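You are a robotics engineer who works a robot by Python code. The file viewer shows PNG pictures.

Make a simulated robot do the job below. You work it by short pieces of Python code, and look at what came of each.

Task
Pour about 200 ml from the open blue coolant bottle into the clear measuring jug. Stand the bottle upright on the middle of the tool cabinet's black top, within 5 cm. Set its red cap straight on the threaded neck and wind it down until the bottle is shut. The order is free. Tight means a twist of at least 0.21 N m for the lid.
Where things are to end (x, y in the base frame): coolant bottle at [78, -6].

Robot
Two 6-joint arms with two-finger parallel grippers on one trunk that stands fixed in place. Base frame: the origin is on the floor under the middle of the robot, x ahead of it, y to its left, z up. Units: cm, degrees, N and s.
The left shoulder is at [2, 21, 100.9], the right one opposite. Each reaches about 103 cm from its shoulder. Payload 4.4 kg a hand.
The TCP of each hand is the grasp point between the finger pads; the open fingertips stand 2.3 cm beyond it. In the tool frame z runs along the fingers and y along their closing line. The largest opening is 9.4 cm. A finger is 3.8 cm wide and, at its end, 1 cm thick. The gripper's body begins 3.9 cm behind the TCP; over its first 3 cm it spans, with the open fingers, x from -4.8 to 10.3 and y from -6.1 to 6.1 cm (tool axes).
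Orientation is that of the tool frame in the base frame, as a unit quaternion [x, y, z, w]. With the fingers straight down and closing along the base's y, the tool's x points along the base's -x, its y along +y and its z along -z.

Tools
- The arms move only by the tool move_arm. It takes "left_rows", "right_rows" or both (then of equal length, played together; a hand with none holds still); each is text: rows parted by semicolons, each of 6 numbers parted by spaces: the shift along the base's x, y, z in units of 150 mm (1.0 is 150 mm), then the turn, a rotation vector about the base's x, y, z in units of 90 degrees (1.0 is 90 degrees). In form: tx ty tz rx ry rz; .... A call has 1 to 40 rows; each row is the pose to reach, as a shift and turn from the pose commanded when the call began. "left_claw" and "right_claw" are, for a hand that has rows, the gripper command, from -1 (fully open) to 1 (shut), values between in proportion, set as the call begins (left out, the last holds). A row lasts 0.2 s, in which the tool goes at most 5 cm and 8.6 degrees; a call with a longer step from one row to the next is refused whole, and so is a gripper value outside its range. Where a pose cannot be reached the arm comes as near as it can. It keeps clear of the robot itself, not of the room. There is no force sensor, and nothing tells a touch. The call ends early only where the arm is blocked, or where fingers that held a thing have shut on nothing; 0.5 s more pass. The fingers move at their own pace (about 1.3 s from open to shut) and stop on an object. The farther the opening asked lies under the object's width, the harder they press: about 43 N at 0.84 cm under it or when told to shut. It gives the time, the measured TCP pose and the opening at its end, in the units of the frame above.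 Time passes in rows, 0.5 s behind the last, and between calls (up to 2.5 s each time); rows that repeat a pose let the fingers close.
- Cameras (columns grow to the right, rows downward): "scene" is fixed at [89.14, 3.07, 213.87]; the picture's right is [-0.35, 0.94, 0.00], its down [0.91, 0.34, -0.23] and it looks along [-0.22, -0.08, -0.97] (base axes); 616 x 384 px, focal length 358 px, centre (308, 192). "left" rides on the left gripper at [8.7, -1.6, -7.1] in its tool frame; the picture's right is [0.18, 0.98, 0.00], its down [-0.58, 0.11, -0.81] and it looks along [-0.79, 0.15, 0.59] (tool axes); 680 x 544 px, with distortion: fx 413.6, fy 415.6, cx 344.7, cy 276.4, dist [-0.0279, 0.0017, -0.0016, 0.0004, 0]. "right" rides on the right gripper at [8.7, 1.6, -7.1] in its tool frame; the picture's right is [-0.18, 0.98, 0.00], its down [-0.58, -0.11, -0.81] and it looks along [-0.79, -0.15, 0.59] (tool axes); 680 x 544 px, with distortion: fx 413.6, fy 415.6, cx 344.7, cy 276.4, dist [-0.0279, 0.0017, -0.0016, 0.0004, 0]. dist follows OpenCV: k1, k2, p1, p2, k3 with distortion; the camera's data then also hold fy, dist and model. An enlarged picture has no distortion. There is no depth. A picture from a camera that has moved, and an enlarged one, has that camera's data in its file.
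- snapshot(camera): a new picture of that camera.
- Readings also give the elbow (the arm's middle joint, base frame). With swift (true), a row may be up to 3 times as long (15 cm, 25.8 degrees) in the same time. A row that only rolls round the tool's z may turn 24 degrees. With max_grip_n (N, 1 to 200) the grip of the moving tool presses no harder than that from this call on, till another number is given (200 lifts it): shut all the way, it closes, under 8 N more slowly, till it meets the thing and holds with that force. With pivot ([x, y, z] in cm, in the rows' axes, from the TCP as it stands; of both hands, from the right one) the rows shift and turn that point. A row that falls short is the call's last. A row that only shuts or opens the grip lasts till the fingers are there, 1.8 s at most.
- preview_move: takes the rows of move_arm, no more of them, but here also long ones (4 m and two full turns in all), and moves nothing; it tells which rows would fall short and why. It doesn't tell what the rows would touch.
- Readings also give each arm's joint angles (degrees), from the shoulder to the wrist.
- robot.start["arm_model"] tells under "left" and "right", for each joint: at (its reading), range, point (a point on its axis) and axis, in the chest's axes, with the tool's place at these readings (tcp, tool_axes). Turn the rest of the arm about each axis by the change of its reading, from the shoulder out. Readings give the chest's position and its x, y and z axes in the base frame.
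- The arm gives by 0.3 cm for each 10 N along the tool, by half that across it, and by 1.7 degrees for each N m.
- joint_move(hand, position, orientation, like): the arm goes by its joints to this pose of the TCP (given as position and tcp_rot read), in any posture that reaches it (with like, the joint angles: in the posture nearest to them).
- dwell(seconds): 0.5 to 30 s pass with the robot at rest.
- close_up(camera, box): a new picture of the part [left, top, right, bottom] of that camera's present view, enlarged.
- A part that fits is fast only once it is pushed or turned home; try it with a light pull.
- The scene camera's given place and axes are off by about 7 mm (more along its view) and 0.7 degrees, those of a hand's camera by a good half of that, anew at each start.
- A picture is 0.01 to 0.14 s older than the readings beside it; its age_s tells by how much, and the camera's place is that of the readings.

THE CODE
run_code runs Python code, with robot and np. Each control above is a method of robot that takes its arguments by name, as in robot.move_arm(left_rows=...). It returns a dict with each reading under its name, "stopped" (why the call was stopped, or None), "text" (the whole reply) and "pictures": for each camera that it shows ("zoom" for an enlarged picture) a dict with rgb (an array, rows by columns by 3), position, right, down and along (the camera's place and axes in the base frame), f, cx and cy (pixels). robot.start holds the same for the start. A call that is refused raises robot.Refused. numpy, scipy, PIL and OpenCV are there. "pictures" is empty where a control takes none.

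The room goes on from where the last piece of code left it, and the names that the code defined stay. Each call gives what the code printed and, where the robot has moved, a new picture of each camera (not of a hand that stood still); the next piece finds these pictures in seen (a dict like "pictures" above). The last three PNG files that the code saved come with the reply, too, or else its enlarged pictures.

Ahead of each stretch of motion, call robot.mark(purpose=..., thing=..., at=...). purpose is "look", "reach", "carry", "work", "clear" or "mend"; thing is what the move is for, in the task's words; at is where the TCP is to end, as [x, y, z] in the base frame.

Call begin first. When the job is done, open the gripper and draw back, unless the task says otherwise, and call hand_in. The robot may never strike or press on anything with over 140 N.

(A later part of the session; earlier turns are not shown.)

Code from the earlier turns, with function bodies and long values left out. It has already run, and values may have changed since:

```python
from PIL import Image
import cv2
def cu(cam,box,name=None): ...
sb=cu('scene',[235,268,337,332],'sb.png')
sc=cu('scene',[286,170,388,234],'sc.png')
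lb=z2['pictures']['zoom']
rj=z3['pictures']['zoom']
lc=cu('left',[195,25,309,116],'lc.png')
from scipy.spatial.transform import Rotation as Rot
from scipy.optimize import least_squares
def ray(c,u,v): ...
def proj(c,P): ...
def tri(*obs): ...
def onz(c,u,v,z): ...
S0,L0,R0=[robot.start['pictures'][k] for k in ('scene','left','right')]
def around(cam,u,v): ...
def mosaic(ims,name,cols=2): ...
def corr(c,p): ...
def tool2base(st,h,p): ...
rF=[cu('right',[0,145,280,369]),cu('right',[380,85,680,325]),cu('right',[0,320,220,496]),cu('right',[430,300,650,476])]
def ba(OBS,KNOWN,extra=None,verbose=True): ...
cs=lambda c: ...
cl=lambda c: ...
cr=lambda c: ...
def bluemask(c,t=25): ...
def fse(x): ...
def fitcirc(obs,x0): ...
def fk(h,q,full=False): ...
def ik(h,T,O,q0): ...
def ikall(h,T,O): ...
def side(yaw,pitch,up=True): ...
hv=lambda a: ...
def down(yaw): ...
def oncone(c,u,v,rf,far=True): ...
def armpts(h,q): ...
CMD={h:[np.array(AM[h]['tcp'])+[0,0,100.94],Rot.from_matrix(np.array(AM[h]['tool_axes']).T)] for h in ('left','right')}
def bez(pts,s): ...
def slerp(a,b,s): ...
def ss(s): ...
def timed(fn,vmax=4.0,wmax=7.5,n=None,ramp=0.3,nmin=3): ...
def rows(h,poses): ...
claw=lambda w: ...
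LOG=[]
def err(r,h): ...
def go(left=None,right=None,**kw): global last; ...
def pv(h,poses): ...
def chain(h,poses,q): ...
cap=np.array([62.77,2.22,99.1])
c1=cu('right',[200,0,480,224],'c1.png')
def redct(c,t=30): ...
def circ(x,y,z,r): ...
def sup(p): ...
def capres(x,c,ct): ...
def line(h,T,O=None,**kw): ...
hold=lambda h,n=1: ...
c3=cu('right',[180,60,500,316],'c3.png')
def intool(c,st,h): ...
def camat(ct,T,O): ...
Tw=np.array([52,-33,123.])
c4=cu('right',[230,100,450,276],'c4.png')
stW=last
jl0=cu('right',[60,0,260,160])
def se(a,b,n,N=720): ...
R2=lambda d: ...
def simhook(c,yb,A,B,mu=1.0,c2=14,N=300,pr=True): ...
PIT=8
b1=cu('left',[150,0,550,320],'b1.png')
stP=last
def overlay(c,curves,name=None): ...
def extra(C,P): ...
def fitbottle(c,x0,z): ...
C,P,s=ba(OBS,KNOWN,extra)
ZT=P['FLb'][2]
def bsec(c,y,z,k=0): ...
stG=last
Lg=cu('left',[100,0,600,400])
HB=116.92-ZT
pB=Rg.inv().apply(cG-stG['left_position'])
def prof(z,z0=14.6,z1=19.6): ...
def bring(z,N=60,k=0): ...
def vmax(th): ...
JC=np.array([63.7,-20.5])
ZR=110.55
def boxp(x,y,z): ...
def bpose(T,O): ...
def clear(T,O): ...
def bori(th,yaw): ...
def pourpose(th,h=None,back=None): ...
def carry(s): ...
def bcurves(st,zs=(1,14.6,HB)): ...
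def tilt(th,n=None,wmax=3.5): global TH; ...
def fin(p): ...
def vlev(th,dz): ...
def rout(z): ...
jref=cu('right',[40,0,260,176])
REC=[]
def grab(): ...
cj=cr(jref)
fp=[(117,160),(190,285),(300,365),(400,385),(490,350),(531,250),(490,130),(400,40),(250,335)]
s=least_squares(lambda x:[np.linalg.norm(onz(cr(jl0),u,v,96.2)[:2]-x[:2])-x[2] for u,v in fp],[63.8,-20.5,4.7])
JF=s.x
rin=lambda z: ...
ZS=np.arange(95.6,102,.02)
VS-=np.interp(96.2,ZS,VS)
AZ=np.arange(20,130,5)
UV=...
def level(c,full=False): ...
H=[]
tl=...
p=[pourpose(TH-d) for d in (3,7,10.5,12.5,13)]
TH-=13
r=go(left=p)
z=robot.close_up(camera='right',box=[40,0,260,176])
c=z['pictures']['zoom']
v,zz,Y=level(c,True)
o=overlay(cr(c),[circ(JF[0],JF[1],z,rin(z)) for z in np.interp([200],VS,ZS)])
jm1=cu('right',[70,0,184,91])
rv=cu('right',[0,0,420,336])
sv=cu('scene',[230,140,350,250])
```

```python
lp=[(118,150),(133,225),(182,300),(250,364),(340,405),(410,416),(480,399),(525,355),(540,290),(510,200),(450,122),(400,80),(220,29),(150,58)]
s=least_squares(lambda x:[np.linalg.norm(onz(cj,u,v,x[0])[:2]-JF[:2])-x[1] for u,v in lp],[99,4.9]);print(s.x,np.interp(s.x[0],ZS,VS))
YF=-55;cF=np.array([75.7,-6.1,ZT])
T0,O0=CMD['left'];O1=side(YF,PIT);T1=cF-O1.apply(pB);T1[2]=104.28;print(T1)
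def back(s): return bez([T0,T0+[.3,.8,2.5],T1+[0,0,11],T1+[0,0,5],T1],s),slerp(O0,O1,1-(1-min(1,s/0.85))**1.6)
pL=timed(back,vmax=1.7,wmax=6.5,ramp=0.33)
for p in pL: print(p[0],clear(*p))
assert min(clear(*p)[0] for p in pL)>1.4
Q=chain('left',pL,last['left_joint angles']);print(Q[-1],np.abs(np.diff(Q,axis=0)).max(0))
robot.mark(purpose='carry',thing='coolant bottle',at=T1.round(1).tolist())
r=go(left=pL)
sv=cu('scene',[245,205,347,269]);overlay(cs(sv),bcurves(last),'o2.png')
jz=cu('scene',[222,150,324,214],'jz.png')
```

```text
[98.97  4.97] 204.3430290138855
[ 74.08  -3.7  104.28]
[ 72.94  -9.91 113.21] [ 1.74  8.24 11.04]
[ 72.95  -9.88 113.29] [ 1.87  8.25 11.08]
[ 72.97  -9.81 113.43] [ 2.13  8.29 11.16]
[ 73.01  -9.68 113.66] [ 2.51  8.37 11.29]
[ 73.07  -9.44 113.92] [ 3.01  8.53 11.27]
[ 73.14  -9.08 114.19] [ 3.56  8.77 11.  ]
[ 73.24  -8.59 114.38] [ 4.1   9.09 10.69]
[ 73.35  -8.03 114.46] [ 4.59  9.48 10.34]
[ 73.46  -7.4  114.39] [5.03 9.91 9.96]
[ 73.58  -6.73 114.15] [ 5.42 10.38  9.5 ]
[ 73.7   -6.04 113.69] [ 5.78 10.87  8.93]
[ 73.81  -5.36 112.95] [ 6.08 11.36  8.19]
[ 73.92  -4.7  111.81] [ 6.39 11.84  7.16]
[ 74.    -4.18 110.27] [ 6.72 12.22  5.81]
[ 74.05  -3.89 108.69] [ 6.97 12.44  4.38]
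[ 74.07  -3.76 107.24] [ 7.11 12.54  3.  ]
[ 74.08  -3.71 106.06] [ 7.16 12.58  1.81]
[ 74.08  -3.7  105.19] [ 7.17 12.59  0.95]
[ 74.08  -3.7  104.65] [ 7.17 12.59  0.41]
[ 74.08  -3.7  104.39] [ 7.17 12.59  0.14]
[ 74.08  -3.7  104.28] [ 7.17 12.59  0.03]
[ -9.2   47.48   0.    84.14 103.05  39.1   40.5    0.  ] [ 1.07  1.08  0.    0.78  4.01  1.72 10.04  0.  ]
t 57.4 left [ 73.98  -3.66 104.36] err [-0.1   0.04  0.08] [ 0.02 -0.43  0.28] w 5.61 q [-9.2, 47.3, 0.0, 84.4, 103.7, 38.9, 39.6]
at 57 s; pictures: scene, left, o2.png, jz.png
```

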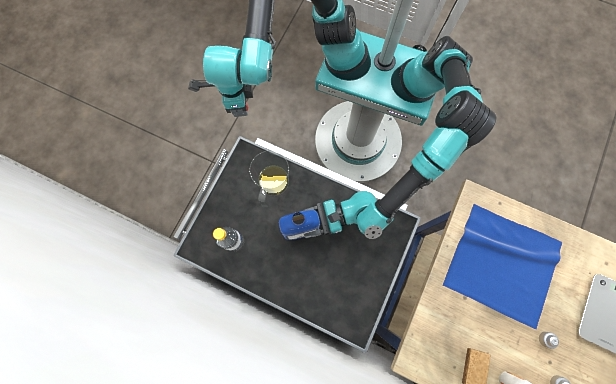

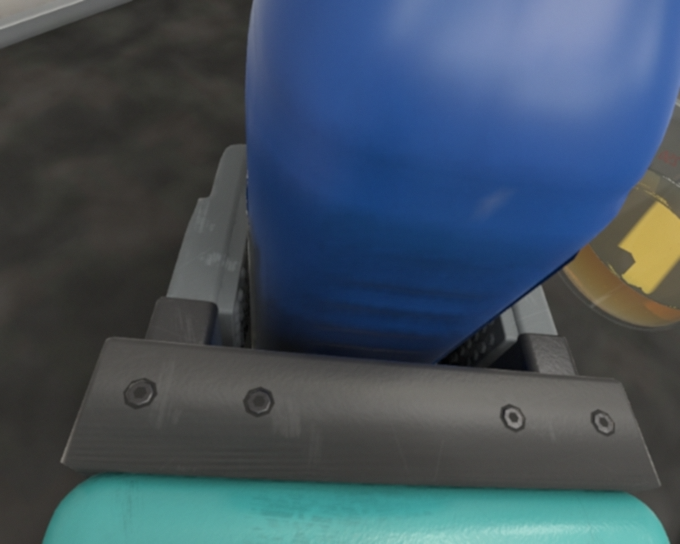

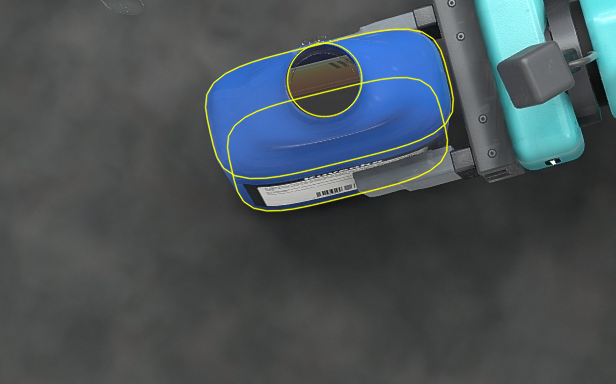

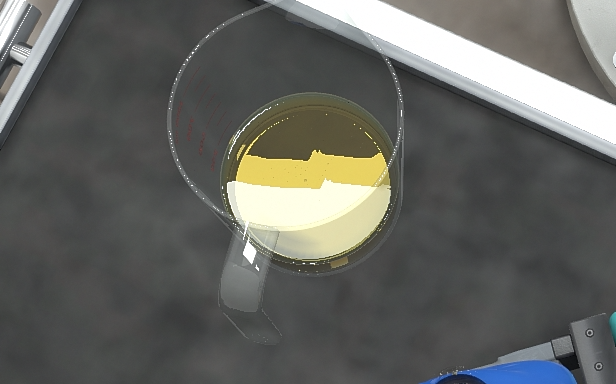

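```python
stS=last;sS=sv
mo=onz(cs(sv),324,79.5,116.92);print(mo,bcurves(last)[2].mean(0))
c4t=intool(cr(c4),stW,'right')
cp=[(345,51),(260,65),(200,99),(158,146),(139,198),(420,64),(480,100),(525,152),(542,195)]
tp=[(345,517),(270,508),(200,477),(150,428),(430,503),(490,471),(535,424),(555,375),(128,370)]
for rr in (1.95,2.0):
    s=least_squares(lambda x:[np.linalg.norm(onz(c4t,u,v,x[2])[:2]-x[:2])-rr for u,v in cp],[0,0,3.2]);print('bottom',rr,s.x,np.std(s.fun))
    s=least_squares(lambda x:[np.linalg.norm(onz(c4t,u,v,x[2])[:2]-x[:2])-rr for u,v in tp],[0,0,1.2]);print('top',rr,s.x,np.std(s.fun))
views=[(cr(c1),redct(c1,50)),(cl(lc),redct(lc,65)),(cs(sc),redct(sc,50))]
s=least_squares(lambda x:np.concatenate([capres(x,*v)*w for v,w in zip(views,(1,.5,.5))]),[62.8,2.2,96.8,99,2]);print(s.x,np.std(s.fun))
print('cap in tool from pick',down(240).inv().apply(s.x[:3]-[63.08,2.15,99.04]))
T0,O0=CMD['right'];Th=np.array([mo[0]-1.3,mo[1]-.3,122.2])
pR=timed(lambda s:(bez([T0,T0+[8,10,2.5],Th+[-6,-4,2],Th],s),slerp(O0,down(365),s)),vmax=3.5)
pv('right',pR);Q=chain('right',pR,last['right_joint angles'])
for p,q in zip(pR,Q): print(p[0],q)
```

```text
[ 75.47  -6.09 116.92] [ 75.48  -6.07 117.05]
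bottom 1.95 [-0.11  0.04  2.65] 0.011857291057259628
top 1.95 [-0.57 -0.04  1.04] 0.01772196832997669
bottom 2.0 [-0.31 -0.    2.91] 0.012161324160747623
top 2.0 [-0.78 -0.08  1.25] 0.018176377786386207
[63.29  2.22 95.97 98.05  1.98] 0.9748732233464855
cap in tool from pick [-0.17 -0.15  3.07]
every row is in reach
[ 52.19 -32.77 123.06] [ -10.51   10.31    0.     95.53  -20.11   78.68 -103.24    0.  ]
[ 52.8  -31.99 123.24] [ -11.27   11.15    0.     94.54  -20.03   79.07 -104.31    0.  ]
[ 54.04 -30.4  123.56] [ -12.74   12.89    0.     92.52  -19.86   79.83 -106.5     0.  ]
[ 55.82 -28.08 123.92] [ -14.72   15.5     0.     89.49  -19.62   80.87 -109.77    0.  ]
[ 57.82 -25.42 124.19] [ -16.77   18.64    0.     85.83  -19.36   82.02 -113.69    0.  ]
[ 59.84 -22.72 124.34] [ -18.62   21.96    0.     81.87  -19.1    83.2  -117.88    0.  ]
[ 61.86 -20.03 124.37] [ -20.27   25.49    0.     77.55  -18.85   84.48 -122.4     0.  ]
[ 63.9  -17.36 124.28] [ -21.72   29.25    0.     72.76  -18.62   85.91 -127.33    0.  ]
[ 65.99 -14.72 124.08] [ -22.99   33.3     0.     67.36  -18.41   87.59 -132.8     0.  ]
[ 68.13 -12.15 123.75] [ -24.05   37.74    0.     61.1   -18.24   89.64 -138.99    0.  ]
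[ 70.34  -9.73 123.29] [ -24.88   42.67    0.     53.71  -18.14   92.24 -146.07    0.  ]
[ 72.2   -7.94 122.81] [ -25.33   47.27    0.     46.32  -18.12   95.03 -152.79    0.  ]
[ 73.42  -6.93 122.44] [ -25.5    50.66    0.     40.54  -18.18   97.35 -157.71    0.  ]
[ 74.    -6.51 122.26] [ -25.53   52.46    0.     37.35  -18.24   98.69 -160.25    0.  ]
[ 74.17  -6.39 122.2 ] [ -25.54   53.02    0.     36.33  -18.26   99.12 -161.03    0.  ]
at 57 s; pictures: scene
```

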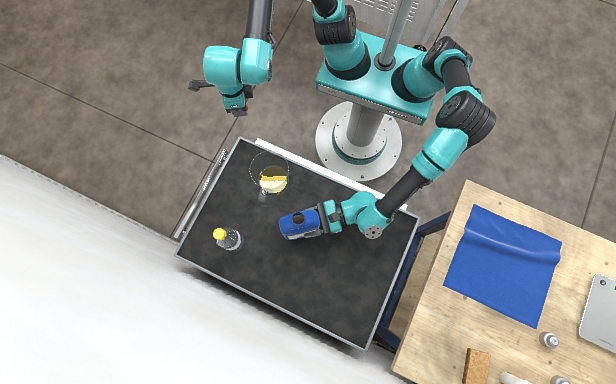

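```python
Th=np.array([mo[0]-1.0,mo[1]-.2,122.1])
pR=timed(lambda s:(bez([T0,T0+[8,10,2.5],Th+[-6,-4,2],Th],s),slerp(O0,down(368),s)),vmax=3.5)
robot.mark(purpose='carry',thing='red cap',at=[75.7,-6.1,119.0])
r=go(right=pR);stH=r
n1=cu('right',[200,0,480,224],'n1.png')
overlay(cr(n1),[circ(mo[0],mo[1],116.95,1.7)],'o1.png');
```

```text
t 60.9 right [ 74.47  -6.18 122.  ] err [-0.    0.11 -0.1 ] [-0.12  0.11  0.26] w 3.86 q [-25.5, 54.1, 0.0, 34.4, -18.3, 100.1, -164.5]
at 61 s; pictures: scene, right, n1.png, o1.png
```

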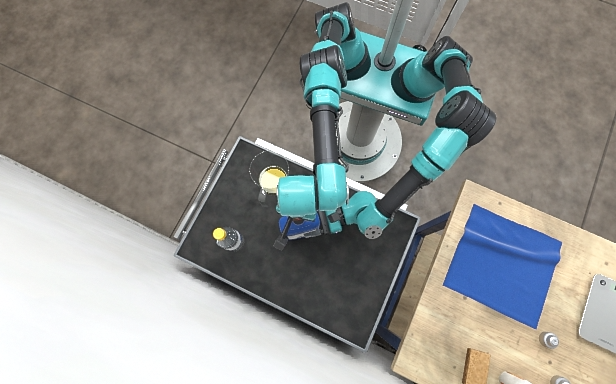

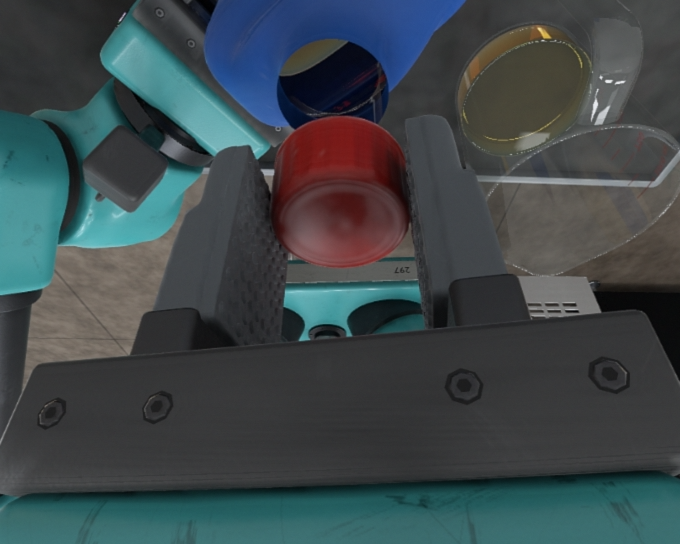

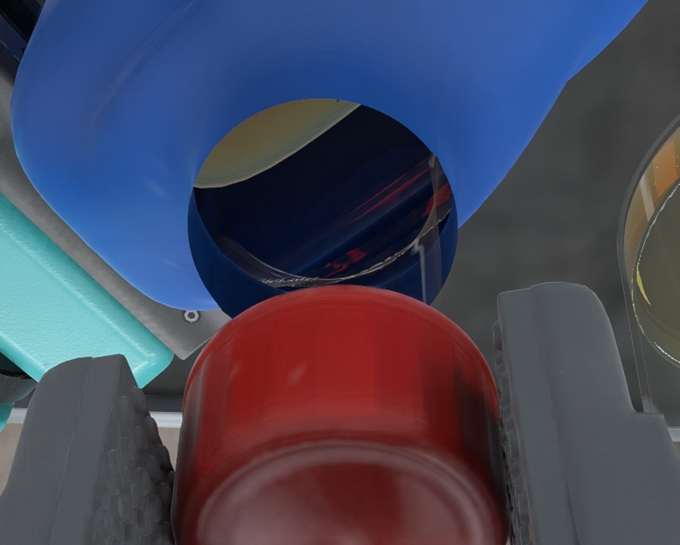

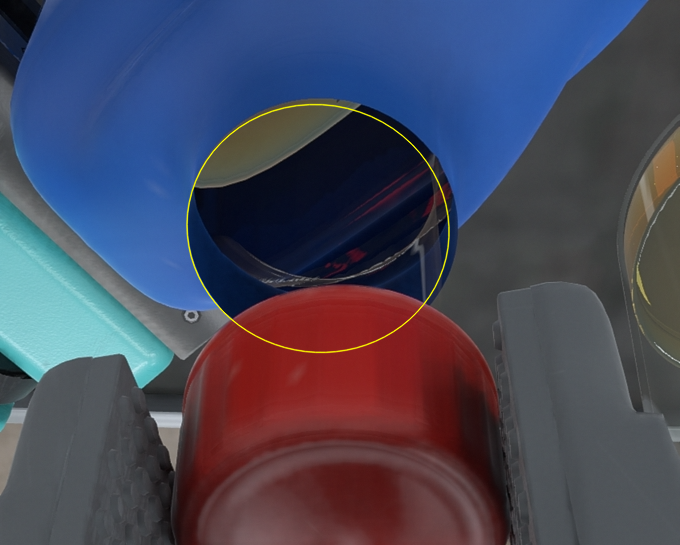

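```python
mp=[(325,98),(260,112),(210,155),(188,222),(200,278),(228,315),(380,111),(430,150),(458,220),(450,270),(432,302)]
for z in (116.8,116.95,117.1,117.25):
    s=least_squares(lambda x:[np.linalg.norm(onz(cr(n1),u,v,z)[:2]-x[:2])-x[2] for u,v in mp],[75,-6,1.7]);print(z,s.x.round(3).tolist(),np.std(s.fun))
print('mouth dia',np.linalg.norm(onz(cs(sb),255,203.5,116.92)-onz(cs(sb),334,203.5,116.92)),np.linalg.norm(onz(cl(lb),243.5,455,116.92)-onz(cl(lb),319.5,463,116.92)))
n2=cu('right',[90,0,300,168],'n2.png')
for n in ('bo','bi'):
    for sg in (1,-1): print(n,sg,proj(cr(n2),tool2base(stS,'left',P[n]*[1,sg,1])))
c5=cu('right',[230,100,450,276],'c5.png')
print(stH['left_position'],stS['left_position'])
for L in LOG:
    print(L['t'],np.array(L['right_position'])-fk('right',L['right_joint angles'])[0],np.array(L['right_position']))
```

```text
116.8 [75.404, -6.154, 1.769] 0.006677911564457328
116.95 [75.491, -6.161, 1.747] 0.006596648315118518
117.1 [75.578, -6.168, 1.726] 0.006515385065780351
117.25 [75.665, -6.175, 1.704] 0.006434121816439444
mouth dia 3.4297278075590936 3.443728714166226
bo 1 [[606.57 421.  ]]
bo -1 [[232.11  55.  ]]
bi 1 [[536.23 352.22]]
bi -1 [[332.7  153.29]]
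[73.98, -3.67, 104.35] [73.98, -3.66, 104.36]
4.5 [ 0.09  0.   -0.06] [ 62.79   2.12 105.01]
5.6 [ 0.09  0.14 -0.12] [63.14  2.27 99.05]
7.1 [ 0.07  0.12 -0.12] [63.14  2.27 99.05]
11.4 [-0.   -0.06 -0.18] [ 52.05 -33.08 122.88]
17.5 [ 0.01 -0.04 -0.18] [ 52.06 -33.06 122.88]
19.6 [ 0.01 -0.03 -0.18] [ 52.06 -33.05 122.88]
21.3 [ 0.01 -0.03 -0.18] [ 52.06 -33.05 122.88]
22.5 [ 0.01 -0.02 -0.18] [ 52.06 -33.04 122.88]
23.6 [ 0.01 -0.03 -0.18] [ 52.06 -33.05 122.88]
28.2 [ 0.02 -0.03 -0.19] [ 52.07 -33.05 122.87]
30.6 [ 0.02 -0.03 -0.19] [ 52.07 -33.05 122.87]
31.7 [ 0.02 -0.03 -0.19] [ 52.07 -33.05 122.87]
33.6 [ 0.02 -0.03 -0.19] [ 52.07 -33.05 122.87]
41.9 [ 0.03 -0.03 -0.19] [ 52.08 -33.05 122.87]
46.7 [ 0.02 -0.03 -0.19] [ 52.07 -33.05 122.87]
52.9 [ 0.02 -0.04 -0.19] [ 52.07 -33.06 122.87]
57.4 [ 0.02 -0.03 -0.18] [ 52.07 -33.05 122.88]
60.9 [ 0.01  0.06 -0.05] [ 74.47  -6.18 122.  ]
at 61 s; pictures: n2.png, c5.png
```

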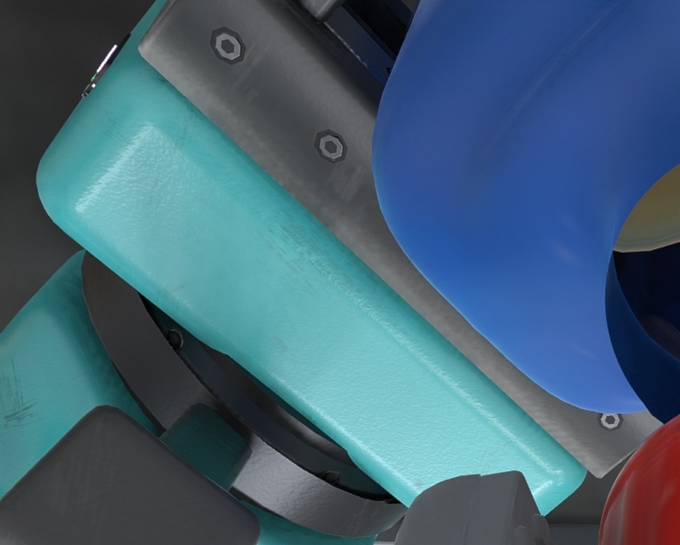

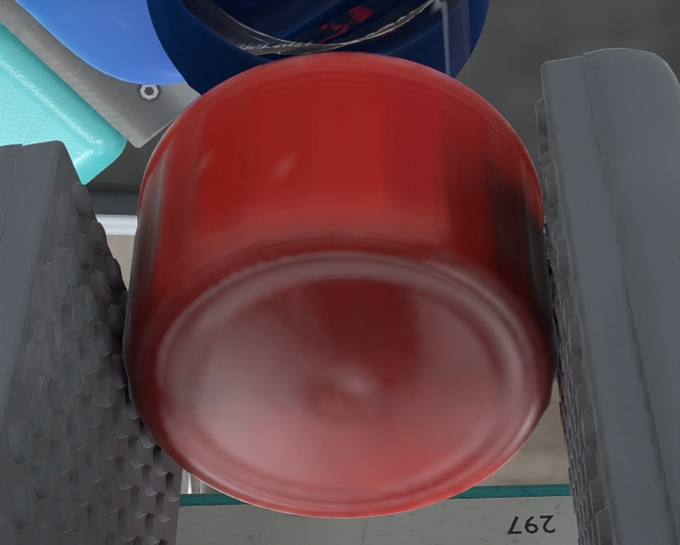

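```python
CAPT=np.array([-0.26,0,0]);AX=np.array([75.55,-6.26])
def cappose(yaw,z): O=down(yaw);return np.r_[AX,z]-O.apply(CAPT),O
T0,O0=CMD['right'];T1,_=cappose(368,119.2)
pR=timed(lambda s:(bez([T0,[*T1[:2],121.9],[*T1[:2],121.2],[*T1[:2],120.6],T1],s),O0),vmax=0.6)
robot.mark(purpose='carry',thing='red cap',at=T1.round(1).tolist())
r=go(right=pR)
def rep(r):
    print(' fk',fk('right',r['right_joint angles'])[0]-CMD['right'][0],'left',r['left_position'],err(r,'left')[1])
rep(r)
c6=cu('right',[230,100,450,276],'c6.png')
```

```text
t 63.2 right [ 75.75  -6.18 119.58] err [-0.06  0.04  0.38] [-0.12  0.11  0.02] w 3.86 q [-24.5, 55.8, 0.0, 34.2, -18.2, 98.3, -164.9]
 fk [-0.09 -0.07  0.49] left [73.91, -3.8, 104.24] [ 0.27 -0.66  0.3 ]
at 63 s; pictures: scene, right, left, c6.png
```

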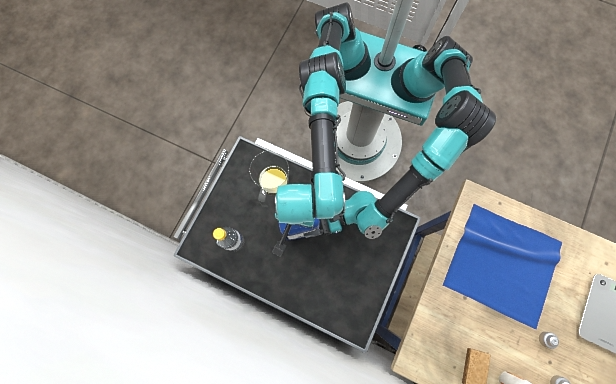

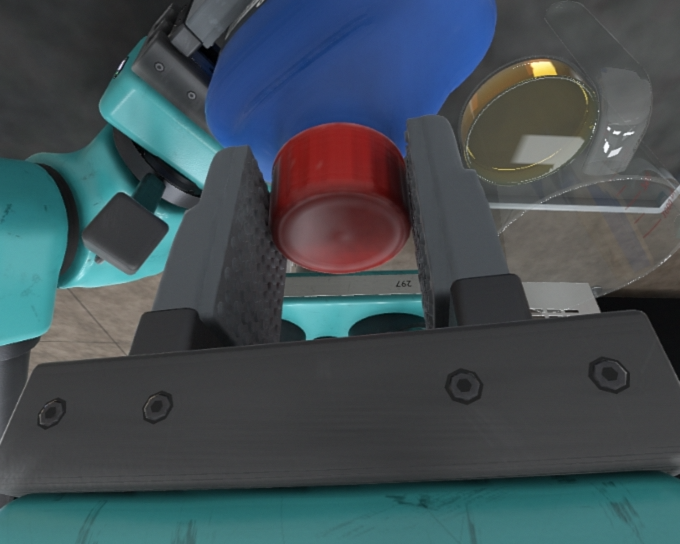

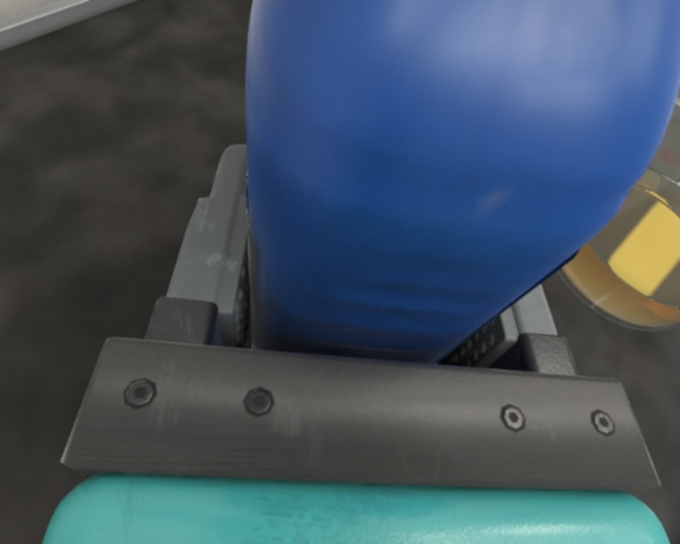

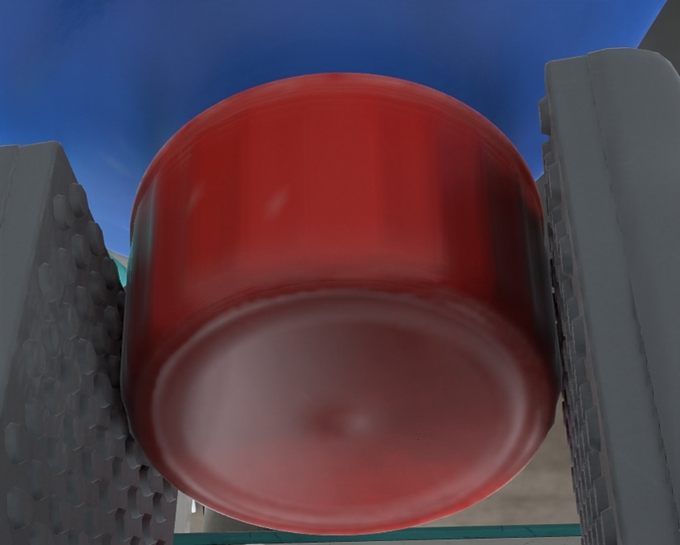

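```python
st6=last
n3=cu('right',[90,0,300,168],'n3.png')
n4=cu('right',[200,0,520,256])
a=n4['rgb'].astype(float);Image.fromarray(np.clip((a/255)**.8*400-30,0,255).astype(np.uint8)).save('n4.png')
def enh(c): return np.clip((c['rgb']/255.)**.7*330,0,255).astype(np.uint8)
mosaic([enh(c5),enh(c6)],'o1.png')
print(st6['left_joint angles'],stH['left_joint angles'])
def flow(a,b,box):
    l,t,r_,bt=box;g=lambda c:cv2.cvtColor(c['rgb'],cv2.COLOR_RGB2GRAY).astype(np.float32)[t:bt,l:r_]
    return cv2.phaseCorrelate(g(a),g(b),cv2.createHanningWindow((r_-l,bt-t),cv2.CV_32F))
```

```text
[-9.3, 47.3, 0.0, 84.4, 103.9, 39.0, 39.1] [-9.2, 47.3, 0.0, 84.4, 103.7, 38.9, 39.7]
at 63 s; pictures: n3.png, n4.png, o1.png
```

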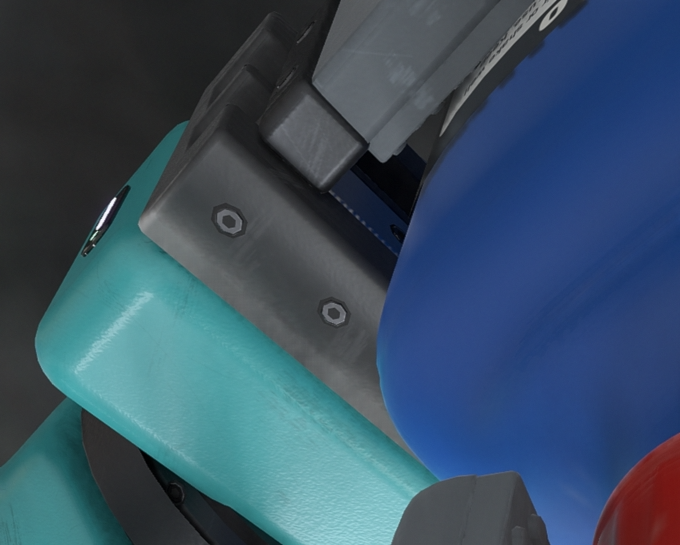

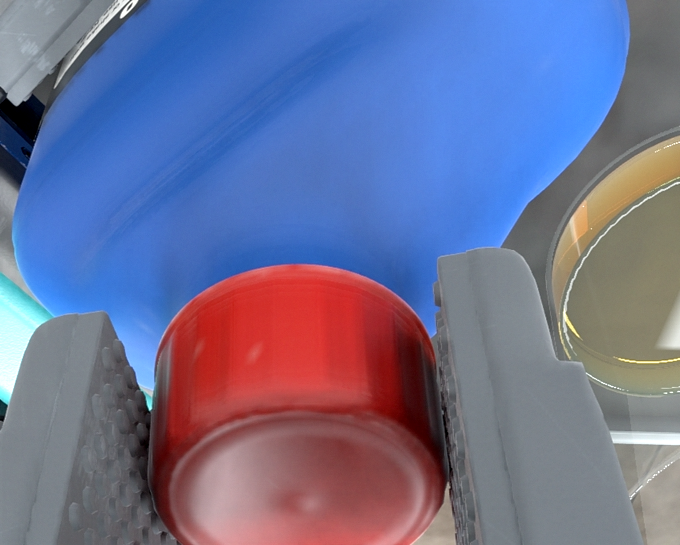

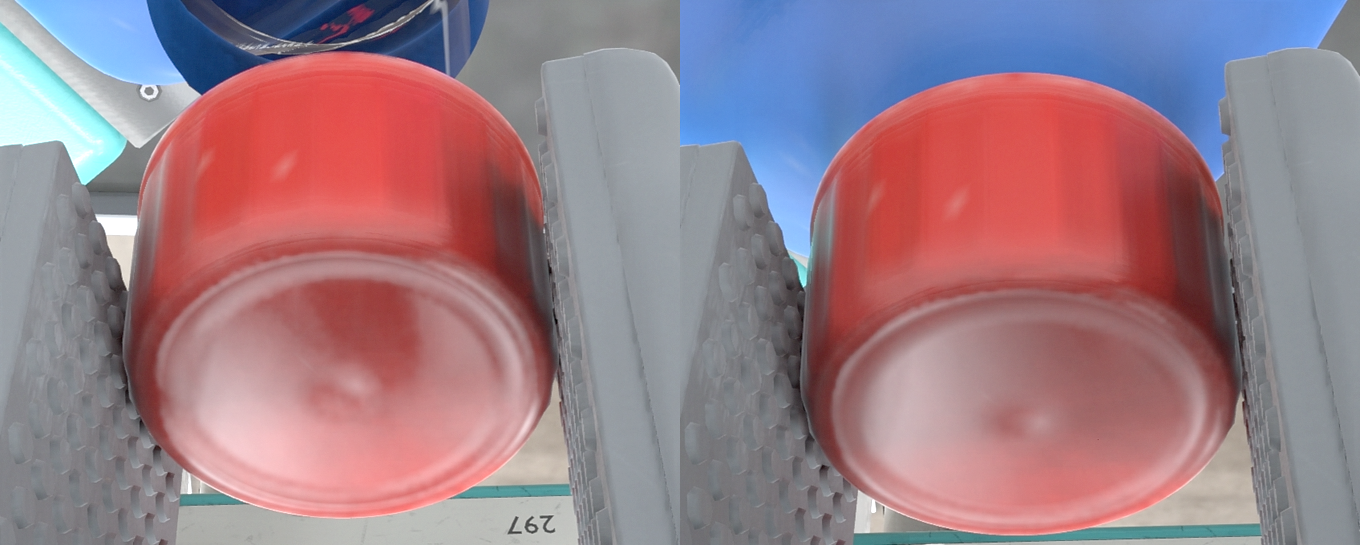

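```python
def circres(c,pp,cen,R,z,rr):
    out=[];Ri=R.inv()
    for u,v in pp:
        o,d=ray(c,u,v);o=Ri.apply(o-cen);d=Ri.apply(d);p=o+d*(z-o[2])/d[2];out.append(np.hypot(p[0],p[1])-rr)
    return out
I=Rot.identity()
def edgepts(c,cen,angs,r0,r1):
    a=c['rgb'].astype(np.float32);y=a[...,0]-a[...,1];out=[]
    rs=np.arange(r0,r1,.25,dtype=np.float32)
    for an in np.radians(angs):
        pr=cv2.remap(y,(cen[0]+rs*np.cos(an))[None].astype(np.float32),(cen[1]+rs*np.sin(an))[None].astype(np.float32),cv2.INTER_LINEAR)[0]
        from scipy.ndimage import gaussian_filter1d as gf
        k=gf(pr,4,order=1).argmin();out.append((cen[0]+rs[k]*np.cos(an),cen[1]+rs[k]*np.sin(an)))
    return out
for nm,c,cen,ab,at,r0,r1 in [('lc',cl(lc),(342,270),range(-140,-10,10),range(40,170,10),75,130),('sc',cs(sc),(310,199),range(30,160,10),range(-150,-20,10),30,46),('c1',cr(c1),(309,226),range(-155,-20,10),range(25,160,10),110,175)]:
    pb=edgepts(c,cen,ab,r0,r1);pt=edgepts(c,cen,at,r0,r1)
    for zb in (95.7,96.0):
        s=least_squares(lambda x:circres(c,pb,[x[0],x[1],zb],I,.05,x[2])+circres(c,pt,[x[0],x[1],zb],I,x[4],x[3]),[63,2,2,2,2]);print(nm,zb,s.x.round(3).tolist(),np.std(s.fun).round(3))
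c5t=intool(cr(c5),stH,'right');c6t=intool(cr(c6),st6,'right')
pb5=edgepts(c5,(342,285),range(-150,-28,8),200,260);pt5=edgepts(c5,(342,285),range(50,132,6),200,270)
pb6=edgepts(c6,(342,305),range(-150,-28,8),200,260);pt6=edgepts(c6,(342,305),range(50,132,6),200,250)
in5=[(350,254),(250,275),(185,325),(157,385),(190,450),(270,492),(350,502),(450,478),(510,425),(524,370),(490,303),(430,266)]
in6=[(350,291),(250,309),(185,350),(153,410),(195,476),(270,511),(350,519),(450,495),(510,448),(526,400),(490,338),(430,302)]
for rb in (1.98,2.02,2.06,2.1):
    s=least_squares(lambda x:circres(c5t,pb5,x[:3],I,-.05,rb)+circres(c5t,tp,x[:3],I,-x[4],x[3])+circres(c5t,in5,x[:3],I,-x[6],x[5]),[0,0,3,1.9,2,1.6,2]);m=s.x;print(rb,m,np.std(s.fun).round(3))
    def f(x):
        R=Rot.from_rotvec(np.radians([x[3],x[4],0]));return circres(c6t,pb6,x[:3],R,-.05,rb)+circres(c6t,in6,x[:3],R,-m[6],m[5])+circres(c6t,[(345,535),(260,525),(190,497),(430,521),(495,490),(540,443)],x[:3],R,-m[4],m[3])
    s=least_squares(f,[*m[:3],0,0]);print('   now',s.x,np.std(s.fun).round(3))
print('neck in tool now',Rot.from_quat(st6['right_tcp_rot']).inv().apply(np.array([75.55,-6.17,117.05])-st6['right_position']))
for n,sg,a,b in (('bo',-1,(228,46),(229,220)),('bi',-1,(330,147),(333,312))):
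    print(proj(cr(n2),tool2base(stH,'left',P[n]*[1,sg,1]))-a,proj(cr(n3),tool2base(st6,'left',P[n]*[1,sg,1]))-b,proj(cr(n3),tool2base(stH,'left',P[n]*[1,sg,1]))-b)
```

```text
lc 95.7 [63.434, 2.194, 1.996, 1.94, 2.025] 0.004
lc 96.0 [63.274, 2.242, 1.986, 1.929, 2.014] 0.004
sc 95.7 [63.462, 2.159, 1.792, 1.872, 3.217] 0.057
sc 96.0 [63.528, 2.161, 1.787, 1.868, 3.209] 0.057
c1 95.7 [63.427, 2.356, 2.073, 1.982, 2.131] 0.006
c1 96.0 [63.315, 2.24, 2.035, 1.946, 2.093] 0.006
1.98 [0.29 0.24 2.02 1.75 1.78 1.49 1.84] 0.042
   now [0.28 0.25 1.83 1.25 2.77] 0.033
2.02 [0.14 0.21 2.2  1.79 1.82 1.52 1.88] 0.042
   now [0.13 0.22 2.01 1.25 2.77] 0.034
2.06 [-0.02  0.18  2.38  1.82  1.85  1.55  1.91] 0.043
   now [-0.03  0.19  2.19  1.25  2.77] 0.034
2.1 [-0.17  0.15  2.57  1.86  1.89  1.58  1.95] 0.044
   now [-0.18  0.15  2.36  1.25  2.77] 0.035
neck in tool now [-0.19 -0.04  2.53]
[[4.99 9.03]] [[3.72 1.72]] [[-9.86 -0.59]]
[[3.57 6.2 ]] [[ 2.48 -0.21]] [[-9.85 -1.55]]
at 63 s; pictures: none, as the robot has not moved
```

```python
pb5=edgepts(c5,(342,285),range(-140,-45,5),200,260);pb6=edgepts(c6,(342,305),range(-150,-33,5),200,260)
pb4=edgepts(c4,(342,285),range(-145,-45,5),200,260);pt4=edgepts(c4,(342,285),range(55,126,5),200,270)
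pt6=edgepts(c6,(342,305),range(55,126,5),200,250)
print(np.array(pb6).round(1).tolist());print(np.array(pt6).round(1).tolist())
cp6=[(345,72),(260,86),(200,114),(155,159),(132,218),(420,83),(480,114),(525,163),(541,198)]
tp6=[(345,535),(260,525),(190,497),(430,521),(495,490),(540,443),(140,447)]
for nm,ct_,pb,pt,pi in (('before',c5t,cp,tp[:7],in5),('now',c6t,cp6,tp6,in6)):
  for rt in (1.90,1.93):
    def f(x):
        R=Rot.from_rotvec(np.radians([x[3],x[4],0]));return circres(ct_,pb,x[:3],R,-.05,1.99)+circres(ct_,pt,x[:3],R,-2.03,rt)+circres(ct_,pi,x[:3],R,-x[5],x[6])
    s=least_squares(f,[0,0,2.8,0,0,2,1.65]);print(nm,rt,s.x,np.std(s.fun).round(3))
mosaic([cu('right',[240,110,354,201]),cu('right',[330,100,444,191])],'o1.png')
cu('scene',[255,195,357,259],'o2.png');
```

```text
[[138.3, 187.4], [146.6, 168.2], [158.1, 150.7], [172.3, 135.3], [188.1, 121.5], [205.1, 109.4], [223.3, 99.3], [242.2, 90.9], [261.5, 83.9], [281.4, 78.7], [301.5, 75.0], [321.7, 72.9], [342.0, 72.0], [362.3, 72.9], [382.5, 75.0], [402.6, 79.0], [422.3, 84.4], [441.5, 91.6], [460.0, 100.6], [477.5, 111.5], [493.7, 124.2], [508.3, 138.7], [520.9, 154.9], [531.0, 172.6]]
[[479.2, 501.0], [460.5, 510.2], [441.2, 517.8], [421.7, 523.9], [401.9, 528.6], [382.0, 532.0], [362.0, 534.1], [342.0, 535.0], [321.9, 534.6], [301.8, 533.2], [281.5, 530.8], [261.5, 526.1], [241.4, 520.7], [221.8, 513.3], [202.8, 503.8]]
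before 1.9 [-0.18  0.13  2.77  1.35  0.16  2.13  1.58] 0.023
before 1.93 [-0.22  0.12  2.82  1.35  0.08  2.16  1.59] 0.024
now 1.9 [-0.12  0.17  2.48  0.9   3.41  2.09  1.58] 0.021
now 1.93 [-0.15  0.16  2.53  0.92  3.31  2.11  1.58] 0.023
at 63 s; pictures: o1.png, o2.png
```

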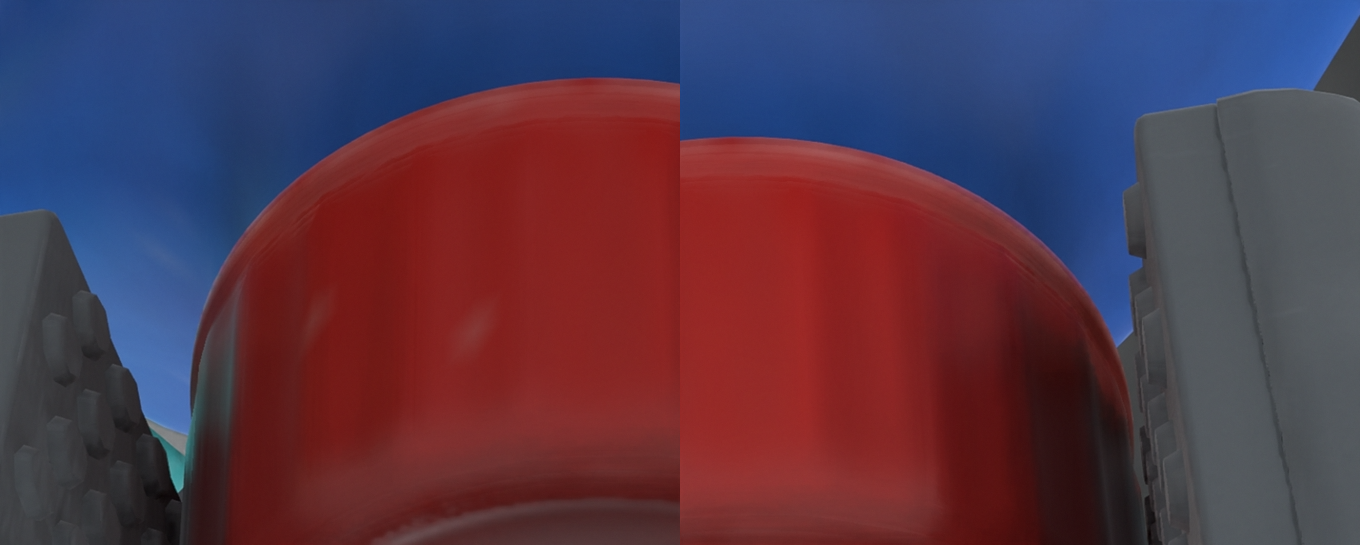

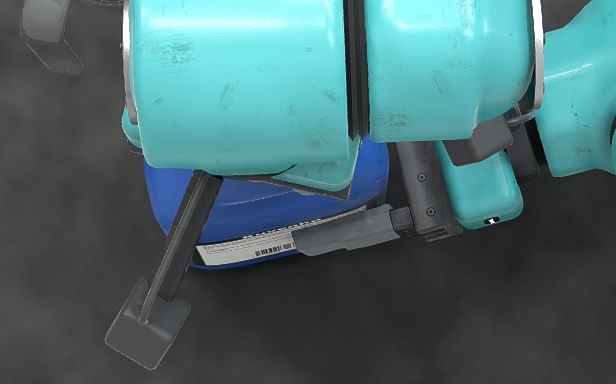

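```python
np.set_printoptions(precision=3)
for nm,c,st in (('start',R0,robot.start),('rj',rj,robot.start),('rF',rF[0],robot.start),('c1',c1,LOG[0]),('c3',c3,LOG[2]),('c4',c4,stW),('jref',jref,stW),('n1',n1,stH),('n2',n2,stH),('c5',c5,stH),('c6',c6,st6),('n3',n3,st6)):
    t=intool(c,st,'right');print(nm,t['position'],t['along'],t['right'],c['f'],c['cx'],c['cy'])
for nm,c,st in (('start',L0,robot.start),('b1',b1,stP),('Lg',Lg,stG),('now',seen['left'],st6)):
    t=intool(c,st,'left');print(nm,t['position'],t['along'],t['right'])
```

```text
start [ 8.641  1.492 -6.91 ] [-0.792 -0.149  0.592] [-0.185  0.983 -0.   ] 413.6 344.7 276.4
rj [ 8.641  1.492 -6.91 ] [-0.792 -0.149  0.592] [-0.185  0.983 -0.   ] 1230.1 -8.3 830.7
rF [ 8.641  1.492 -6.91 ] [-0.792 -0.149  0.592] [-0.185  0.983 -0.   ] 976.8 832.8 317.8
c1 [ 8.837  1.682 -7.215] [-0.792 -0.147  0.592] [-0.181  0.984  0.001] 991.3 351.8 668.9
c3 [ 8.962  1.679 -7.205] [-0.792 -0.148  0.593] [-0.183  0.983  0.002] 870.0 350.2 459.3
c4 [ 8.651  1.519 -7.185] [-0.792 -0.148  0.592] [-0.184  0.983 -0.001] 1270.8 354.7 544.1
jref [ 8.633  1.487 -7.175] [-0.792 -0.148  0.592] [-0.185  0.983 -0.002] 1234.0 933.3 842.0
n1 [ 8.644  1.685 -7.165] [-0.792 -0.151  0.592] [-0.185  0.983  0.003] 991.3 351.8 668.9
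n2 [ 8.644  1.685 -7.165] [-0.792 -0.151  0.592] [-0.185  0.983  0.003] 1305.1 821.4 885.3
c5 [ 8.644  1.685 -7.165] [-0.792 -0.151  0.592] [-0.185  0.983  0.003] 1270.8 354.7 544.1
c6 [ 8.632  1.717 -7.065] [-0.794 -0.15   0.589] [-0.182  0.983  0.004] 1270.8 354.7 544.1
n3 [ 8.632  1.717 -7.065] [-0.794 -0.15   0.589] [-0.182  0.983  0.004] 1305.1 821.4 885.3
start [ 8.699 -1.5   -7.015] [-0.793  0.148  0.591] [0.185 0.983 0.003]
b1 [ 8.603 -1.556 -7.192] [-0.792  0.147  0.593] [0.183 0.983 0.001]
Lg [ 8.738 -1.593 -7.168] [-0.792  0.149  0.592] [ 0.184  0.983 -0.001]
now [ 8.87  -1.692 -7.134] [-0.793  0.147  0.592] [0.183 0.983 0.001]
at 63 s; pictures: none, as the robot has not moved
```

```python
al=np.array([-.7922,-.1487,.5919]);al/=np.linalg.norm(al);ri=np.cross(al,[0,0,1]);ri/=np.linalg.norm(ri);dn=np.cross(al,ri)
NOM={'right':dict(position=np.array([8.7,1.62,-7.11]),right=ri,down=dn,along=al),'left':dict(position=np.array([8.7,-1.62,-7.11]),right=ri*[-1,1,1],down=dn*[1,-1,1],along=al*[1,-1,1])}
print(ri,dn)
def tcam(c,h='right'): return corr({**c,**NOM[h]},C[h[0]])
def tcp_from(c,h='right'):
    n=NOM[h];R=Rot.from_matrix(np.c_[c['right'],c['down'],c['along']]@np.c_[n['right'],n['down'],n['along']].T);return np.array(c['position'])-R.apply(n['position']),R
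for nm,c,st,cm,yw in (('c1',c1,LOG[0],cap+[0,0,6],240),('c3',c3,LOG[2],[63.05,2.1,99.12],240),('c4',c4,stW,Tw,298),('n1',n1,stH,Th,368),('c6',c6,st6,CMD['right'][0],368)):
    T,R=tcp_from(c);print(nm,'pic',T-cm,np.degrees((R*down(yw).inv()).as_rotvec()),'read',np.array(st['right_position'])-cm,'fk',fk('right',st['right_joint angles'])[0]-cm)
for nm,ct_,pb,pt,pi in (('before',tcam(c5),cp,tp[:7],in5),('now',tcam(c6),pb6,pt6,in6)):
    def f(x):
        R=Rot.from_rotvec(np.radians([x[3],x[4],0]));return circres(ct_,pb,x[:3],R,-.05,1.99)+circres(ct_,pt,x[:3],R,-2.03,1.92)+[.3*e for e in circres(ct_,pi,x[:3],R,-x[5],x[6])]
    s=least_squares(f,[0,0,2.8,0,0,2,1.65]);print(nm,s.x,np.std(s.fun).round(3))
for rr in (1.70,1.72,1.74):
    s=least_squares(lambda x:circres(tcam(n1),mp,x,I,0,rr),[1,0,5]);w=Th+down(368).apply(s.x);print('neck tool',rr,s.x,'world(cmd)',w,'in tool now',down(368).inv().apply(w-CMD['right'][0]-[0,0,.47]))
for c,st in ((Lg,stG),(seen['left'],st6)):
    T,R=tcp_from(c,'left');print(T,st['left_position'],fk('left',st['left_joint angles'])[0])
for st in (stG,stS,stH,st6):
    T,O=fk('left',st['left_joint angles']);b,R=bpose(T,O);b2,R2_=bpose(np.array(st['left_position']),Rot.from_quat(st['left_tcp_rot']));print(b+R.apply([0,0,HB]),np.degrees(R.apply([0,0,1])[:2]),b2+R2_.apply([0,0,HB]),np.degrees(R2_.apply([0,0,1])[:2]))
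```

```text
[-0.184  0.983  0.   ] [-0.582 -0.109 -0.806]
c1 pic [-0.119 -0.175  0.013] [0.082 0.162 0.1  ] read [ 0.02 -0.1  -0.09] fk [-0.07  -0.102 -0.028]
c3 pic [-0.098 -0.032  0.016] [ 0.036  0.179 -0.008] read [ 0.09  0.17 -0.07] fk [0.019 0.055 0.053]
c4 pic [ 0.105  0.007 -0.045] [ 0.269 -0.094 -0.252] read [ 0.05 -0.08 -0.12] fk [ 0.054 -0.022  0.063]
n1 pic [-0.049  0.065 -0.046] [0.046 0.091 0.234] read [-0.005  0.113 -0.1  ] fk [-0.013  0.048 -0.051]
c6 pic [-0.14  -0.049  0.371] [0.133 0.326 0.15 ] read [-0.057  0.044  0.38 ] fk [-0.087 -0.073  0.485]
before [-0.233  0.086  2.909  1.244 -2.864  2.23   1.544] 0.013
now [-0.051  0.097  2.506  0.974  2.317  2.129  1.552] 0.006
neck tool 1.7 [1.255 0.135 4.775] world(cmd) [ 75.737  -6.251 117.325] in tool now [-0.074  0.017  2.345]
neck tool 1.72 [1.176 0.116 4.915] world(cmd) [ 75.656  -6.244 117.185] in tool now [-0.153 -0.001  2.485]
neck tool 1.74 [1.098 0.098 5.054] world(cmd) [ 75.575  -6.237 117.046] in tool now [-0.232 -0.019  2.624]
[ 94.004  -0.282 104.289] [94.05, -0.31, 104.24] [ 94.019  -0.321 104.46 ]
[ 73.98   -3.746 104.408] [73.91, -3.8, 104.24] [ 74.022  -3.795 104.513]
[ 95.357  -2.873 117.143] [-0.031  0.048] [ 95.4   -2.87 116.92] [0. 0.]
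[ 75.57   -6.104 117.092] [-0.467 -0.226] [ 75.479  -6.074 117.052] [-0.536 -0.063]
[ 75.589  -6.091 117.093] [-0.386 -0.169] [ 75.507  -6.073 117.041] [-0.435 -0.031]
[ 75.445  -6.262 117.204] [-0.874 -0.297] [ 75.36   -6.268 116.927] [-0.761 -0.31 ]
at 63 s; pictures: none, as the robot has not moved
```

```python
np.set_printoptions(precision=2)
T1=CMD['right'][0]+[0.32,0.1,0.12]
robot.mark(purpose='work',thing='red cap',at=T1.round(1).tolist())
r=go(right=line('right',T1,down(356),n=4));rep(r);st7=r
c7=cu('right',[230,100,450,276])
mosaic([enh(c6),enh(c7)],'o1.png')
def neck(st):
    T,O=fk('left',st['left_joint angles']);b,R=bpose(T,O);b2,R2_=bpose(np.array(st['left_position']),Rot.from_quat(st['left_tcp_rot']));print(' neck',b+R.apply([0,0,HB]),np.degrees(R.apply([0,0,1])[:2]),b2+R2_.apply([0,0,HB]),np.degrees(R2_.apply([0,0,1])[:2]))
neck(r);print(tcp_from(c7)[0]-CMD['right'][0])
```

```text
t 64.5 right [ 75.98  -6.22 119.53] err [-0.15 -0.1   0.21] [-0.1   0.46 -0.01] w 3.88 q [-24.5, 57.2, 0.0, 31.6, -18.3, 99.9, -153.3]
 fk [-0.17 -0.    0.22] left [74.08, -3.62, 104.3] [-0.19 -0.14  0.31]
 neck [ 75.69  -6.17 117.13] [-0.14  0.06] [ 75.65  -5.99 116.99] [-0.24  0.15]
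[-0.35 -0.08  0.15]
at 64 s; pictures: scene, right, left, o1.png
```

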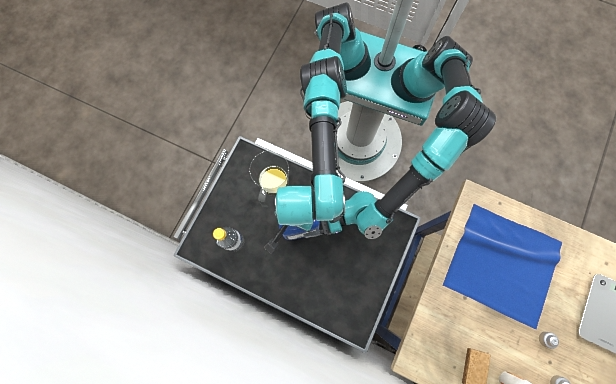

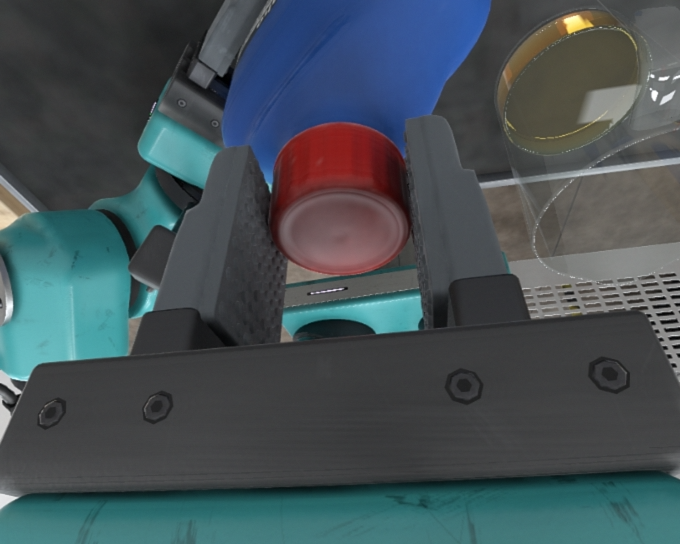

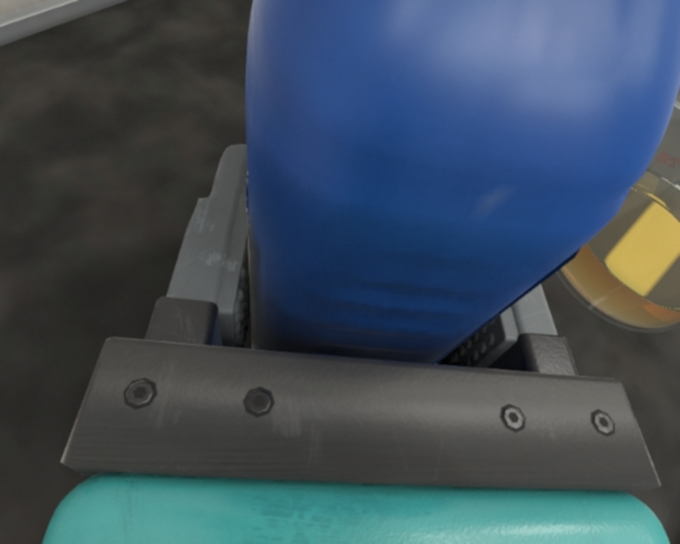

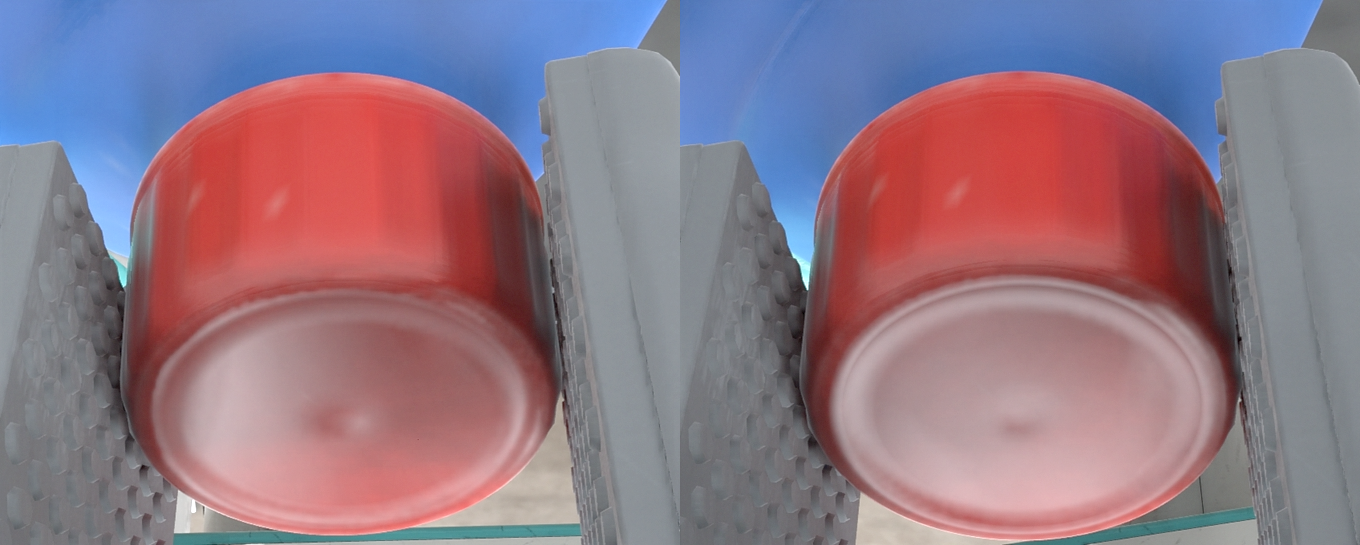

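```python
CAPT=np.array([-0.2,0,0]);AX=np.array([75.72,-6.17]);YAW=356
def twist(dy,z1,n):
    global YAW,last
    T0,O0=CMD['right'];off=T0-cappose(YAW,T0[2])[0]
    t=np.linspace(0,1,1001);v=ss(t/.25)*ss((1-t)/.25)+0.15;u=np.cumsum(v);u/=u[-1];rr=[]
    for k in range(1,n+1):
        s=np.interp(k/n,t,u);T,O=cappose(YAW-dy*s,T0[2]+(z1-T0[2])*s);T=T+off*(1-ss(s*2))
        rr.append(' '.join('%.5f'%x for x in np.r_[(T-T0)/15,0,0,-dy*s/90]))
    return '; '.join(rr),T,O
def dotwist(dy,z1,n,**kw):
    global YAW,last
    rr,T,O=twist(dy,z1,n);r=robot.move_arm(right_rows=rr,**kw);last=r;CMD['right']=[T,O];YAW-=dy
    print('t',r['t'],YAW,r['right_position'],'err',*err(r,'right'),'w',r['right_gripper_width'],r['right_joint angles'],r['stopped']);rep(r);neck(r)
    LOG.append({k:v for k,v in r.items() if k!='pictures'});return r
robot.mark(purpose='work',thing='red cap',at=[75.7,-6.2,119.0])
r=dotwist(90,119.15,8)
c8=cu('right',[230,100,450,276]);print(tcp_from(c8)[0]-CMD['right'][0])
mosaic([enh(c7),enh(c8)],'o1.png')
```

```text
t 66.4 266 [75.76, -6.38, 119.48] err [ 0.05 -0.01  0.33] [0.33 0.15 0.19] w 3.88 [-24.4, 55.1, 0.0, 35.9, -18.0, 97.1, -62.8] None
 fk [-0.07  0.02  0.3 ] left [74.04, -3.63, 104.3] [-0.01 -0.33  0.4 ]
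 neck [ 75.64  -6.11 117.08] [-0.39 -0.03] [ 75.57  -6.03 116.99] [-0.43 -0.03]
[-0.14  0.    0.18]
at 66 s; pictures: scene, right, o1.png
```

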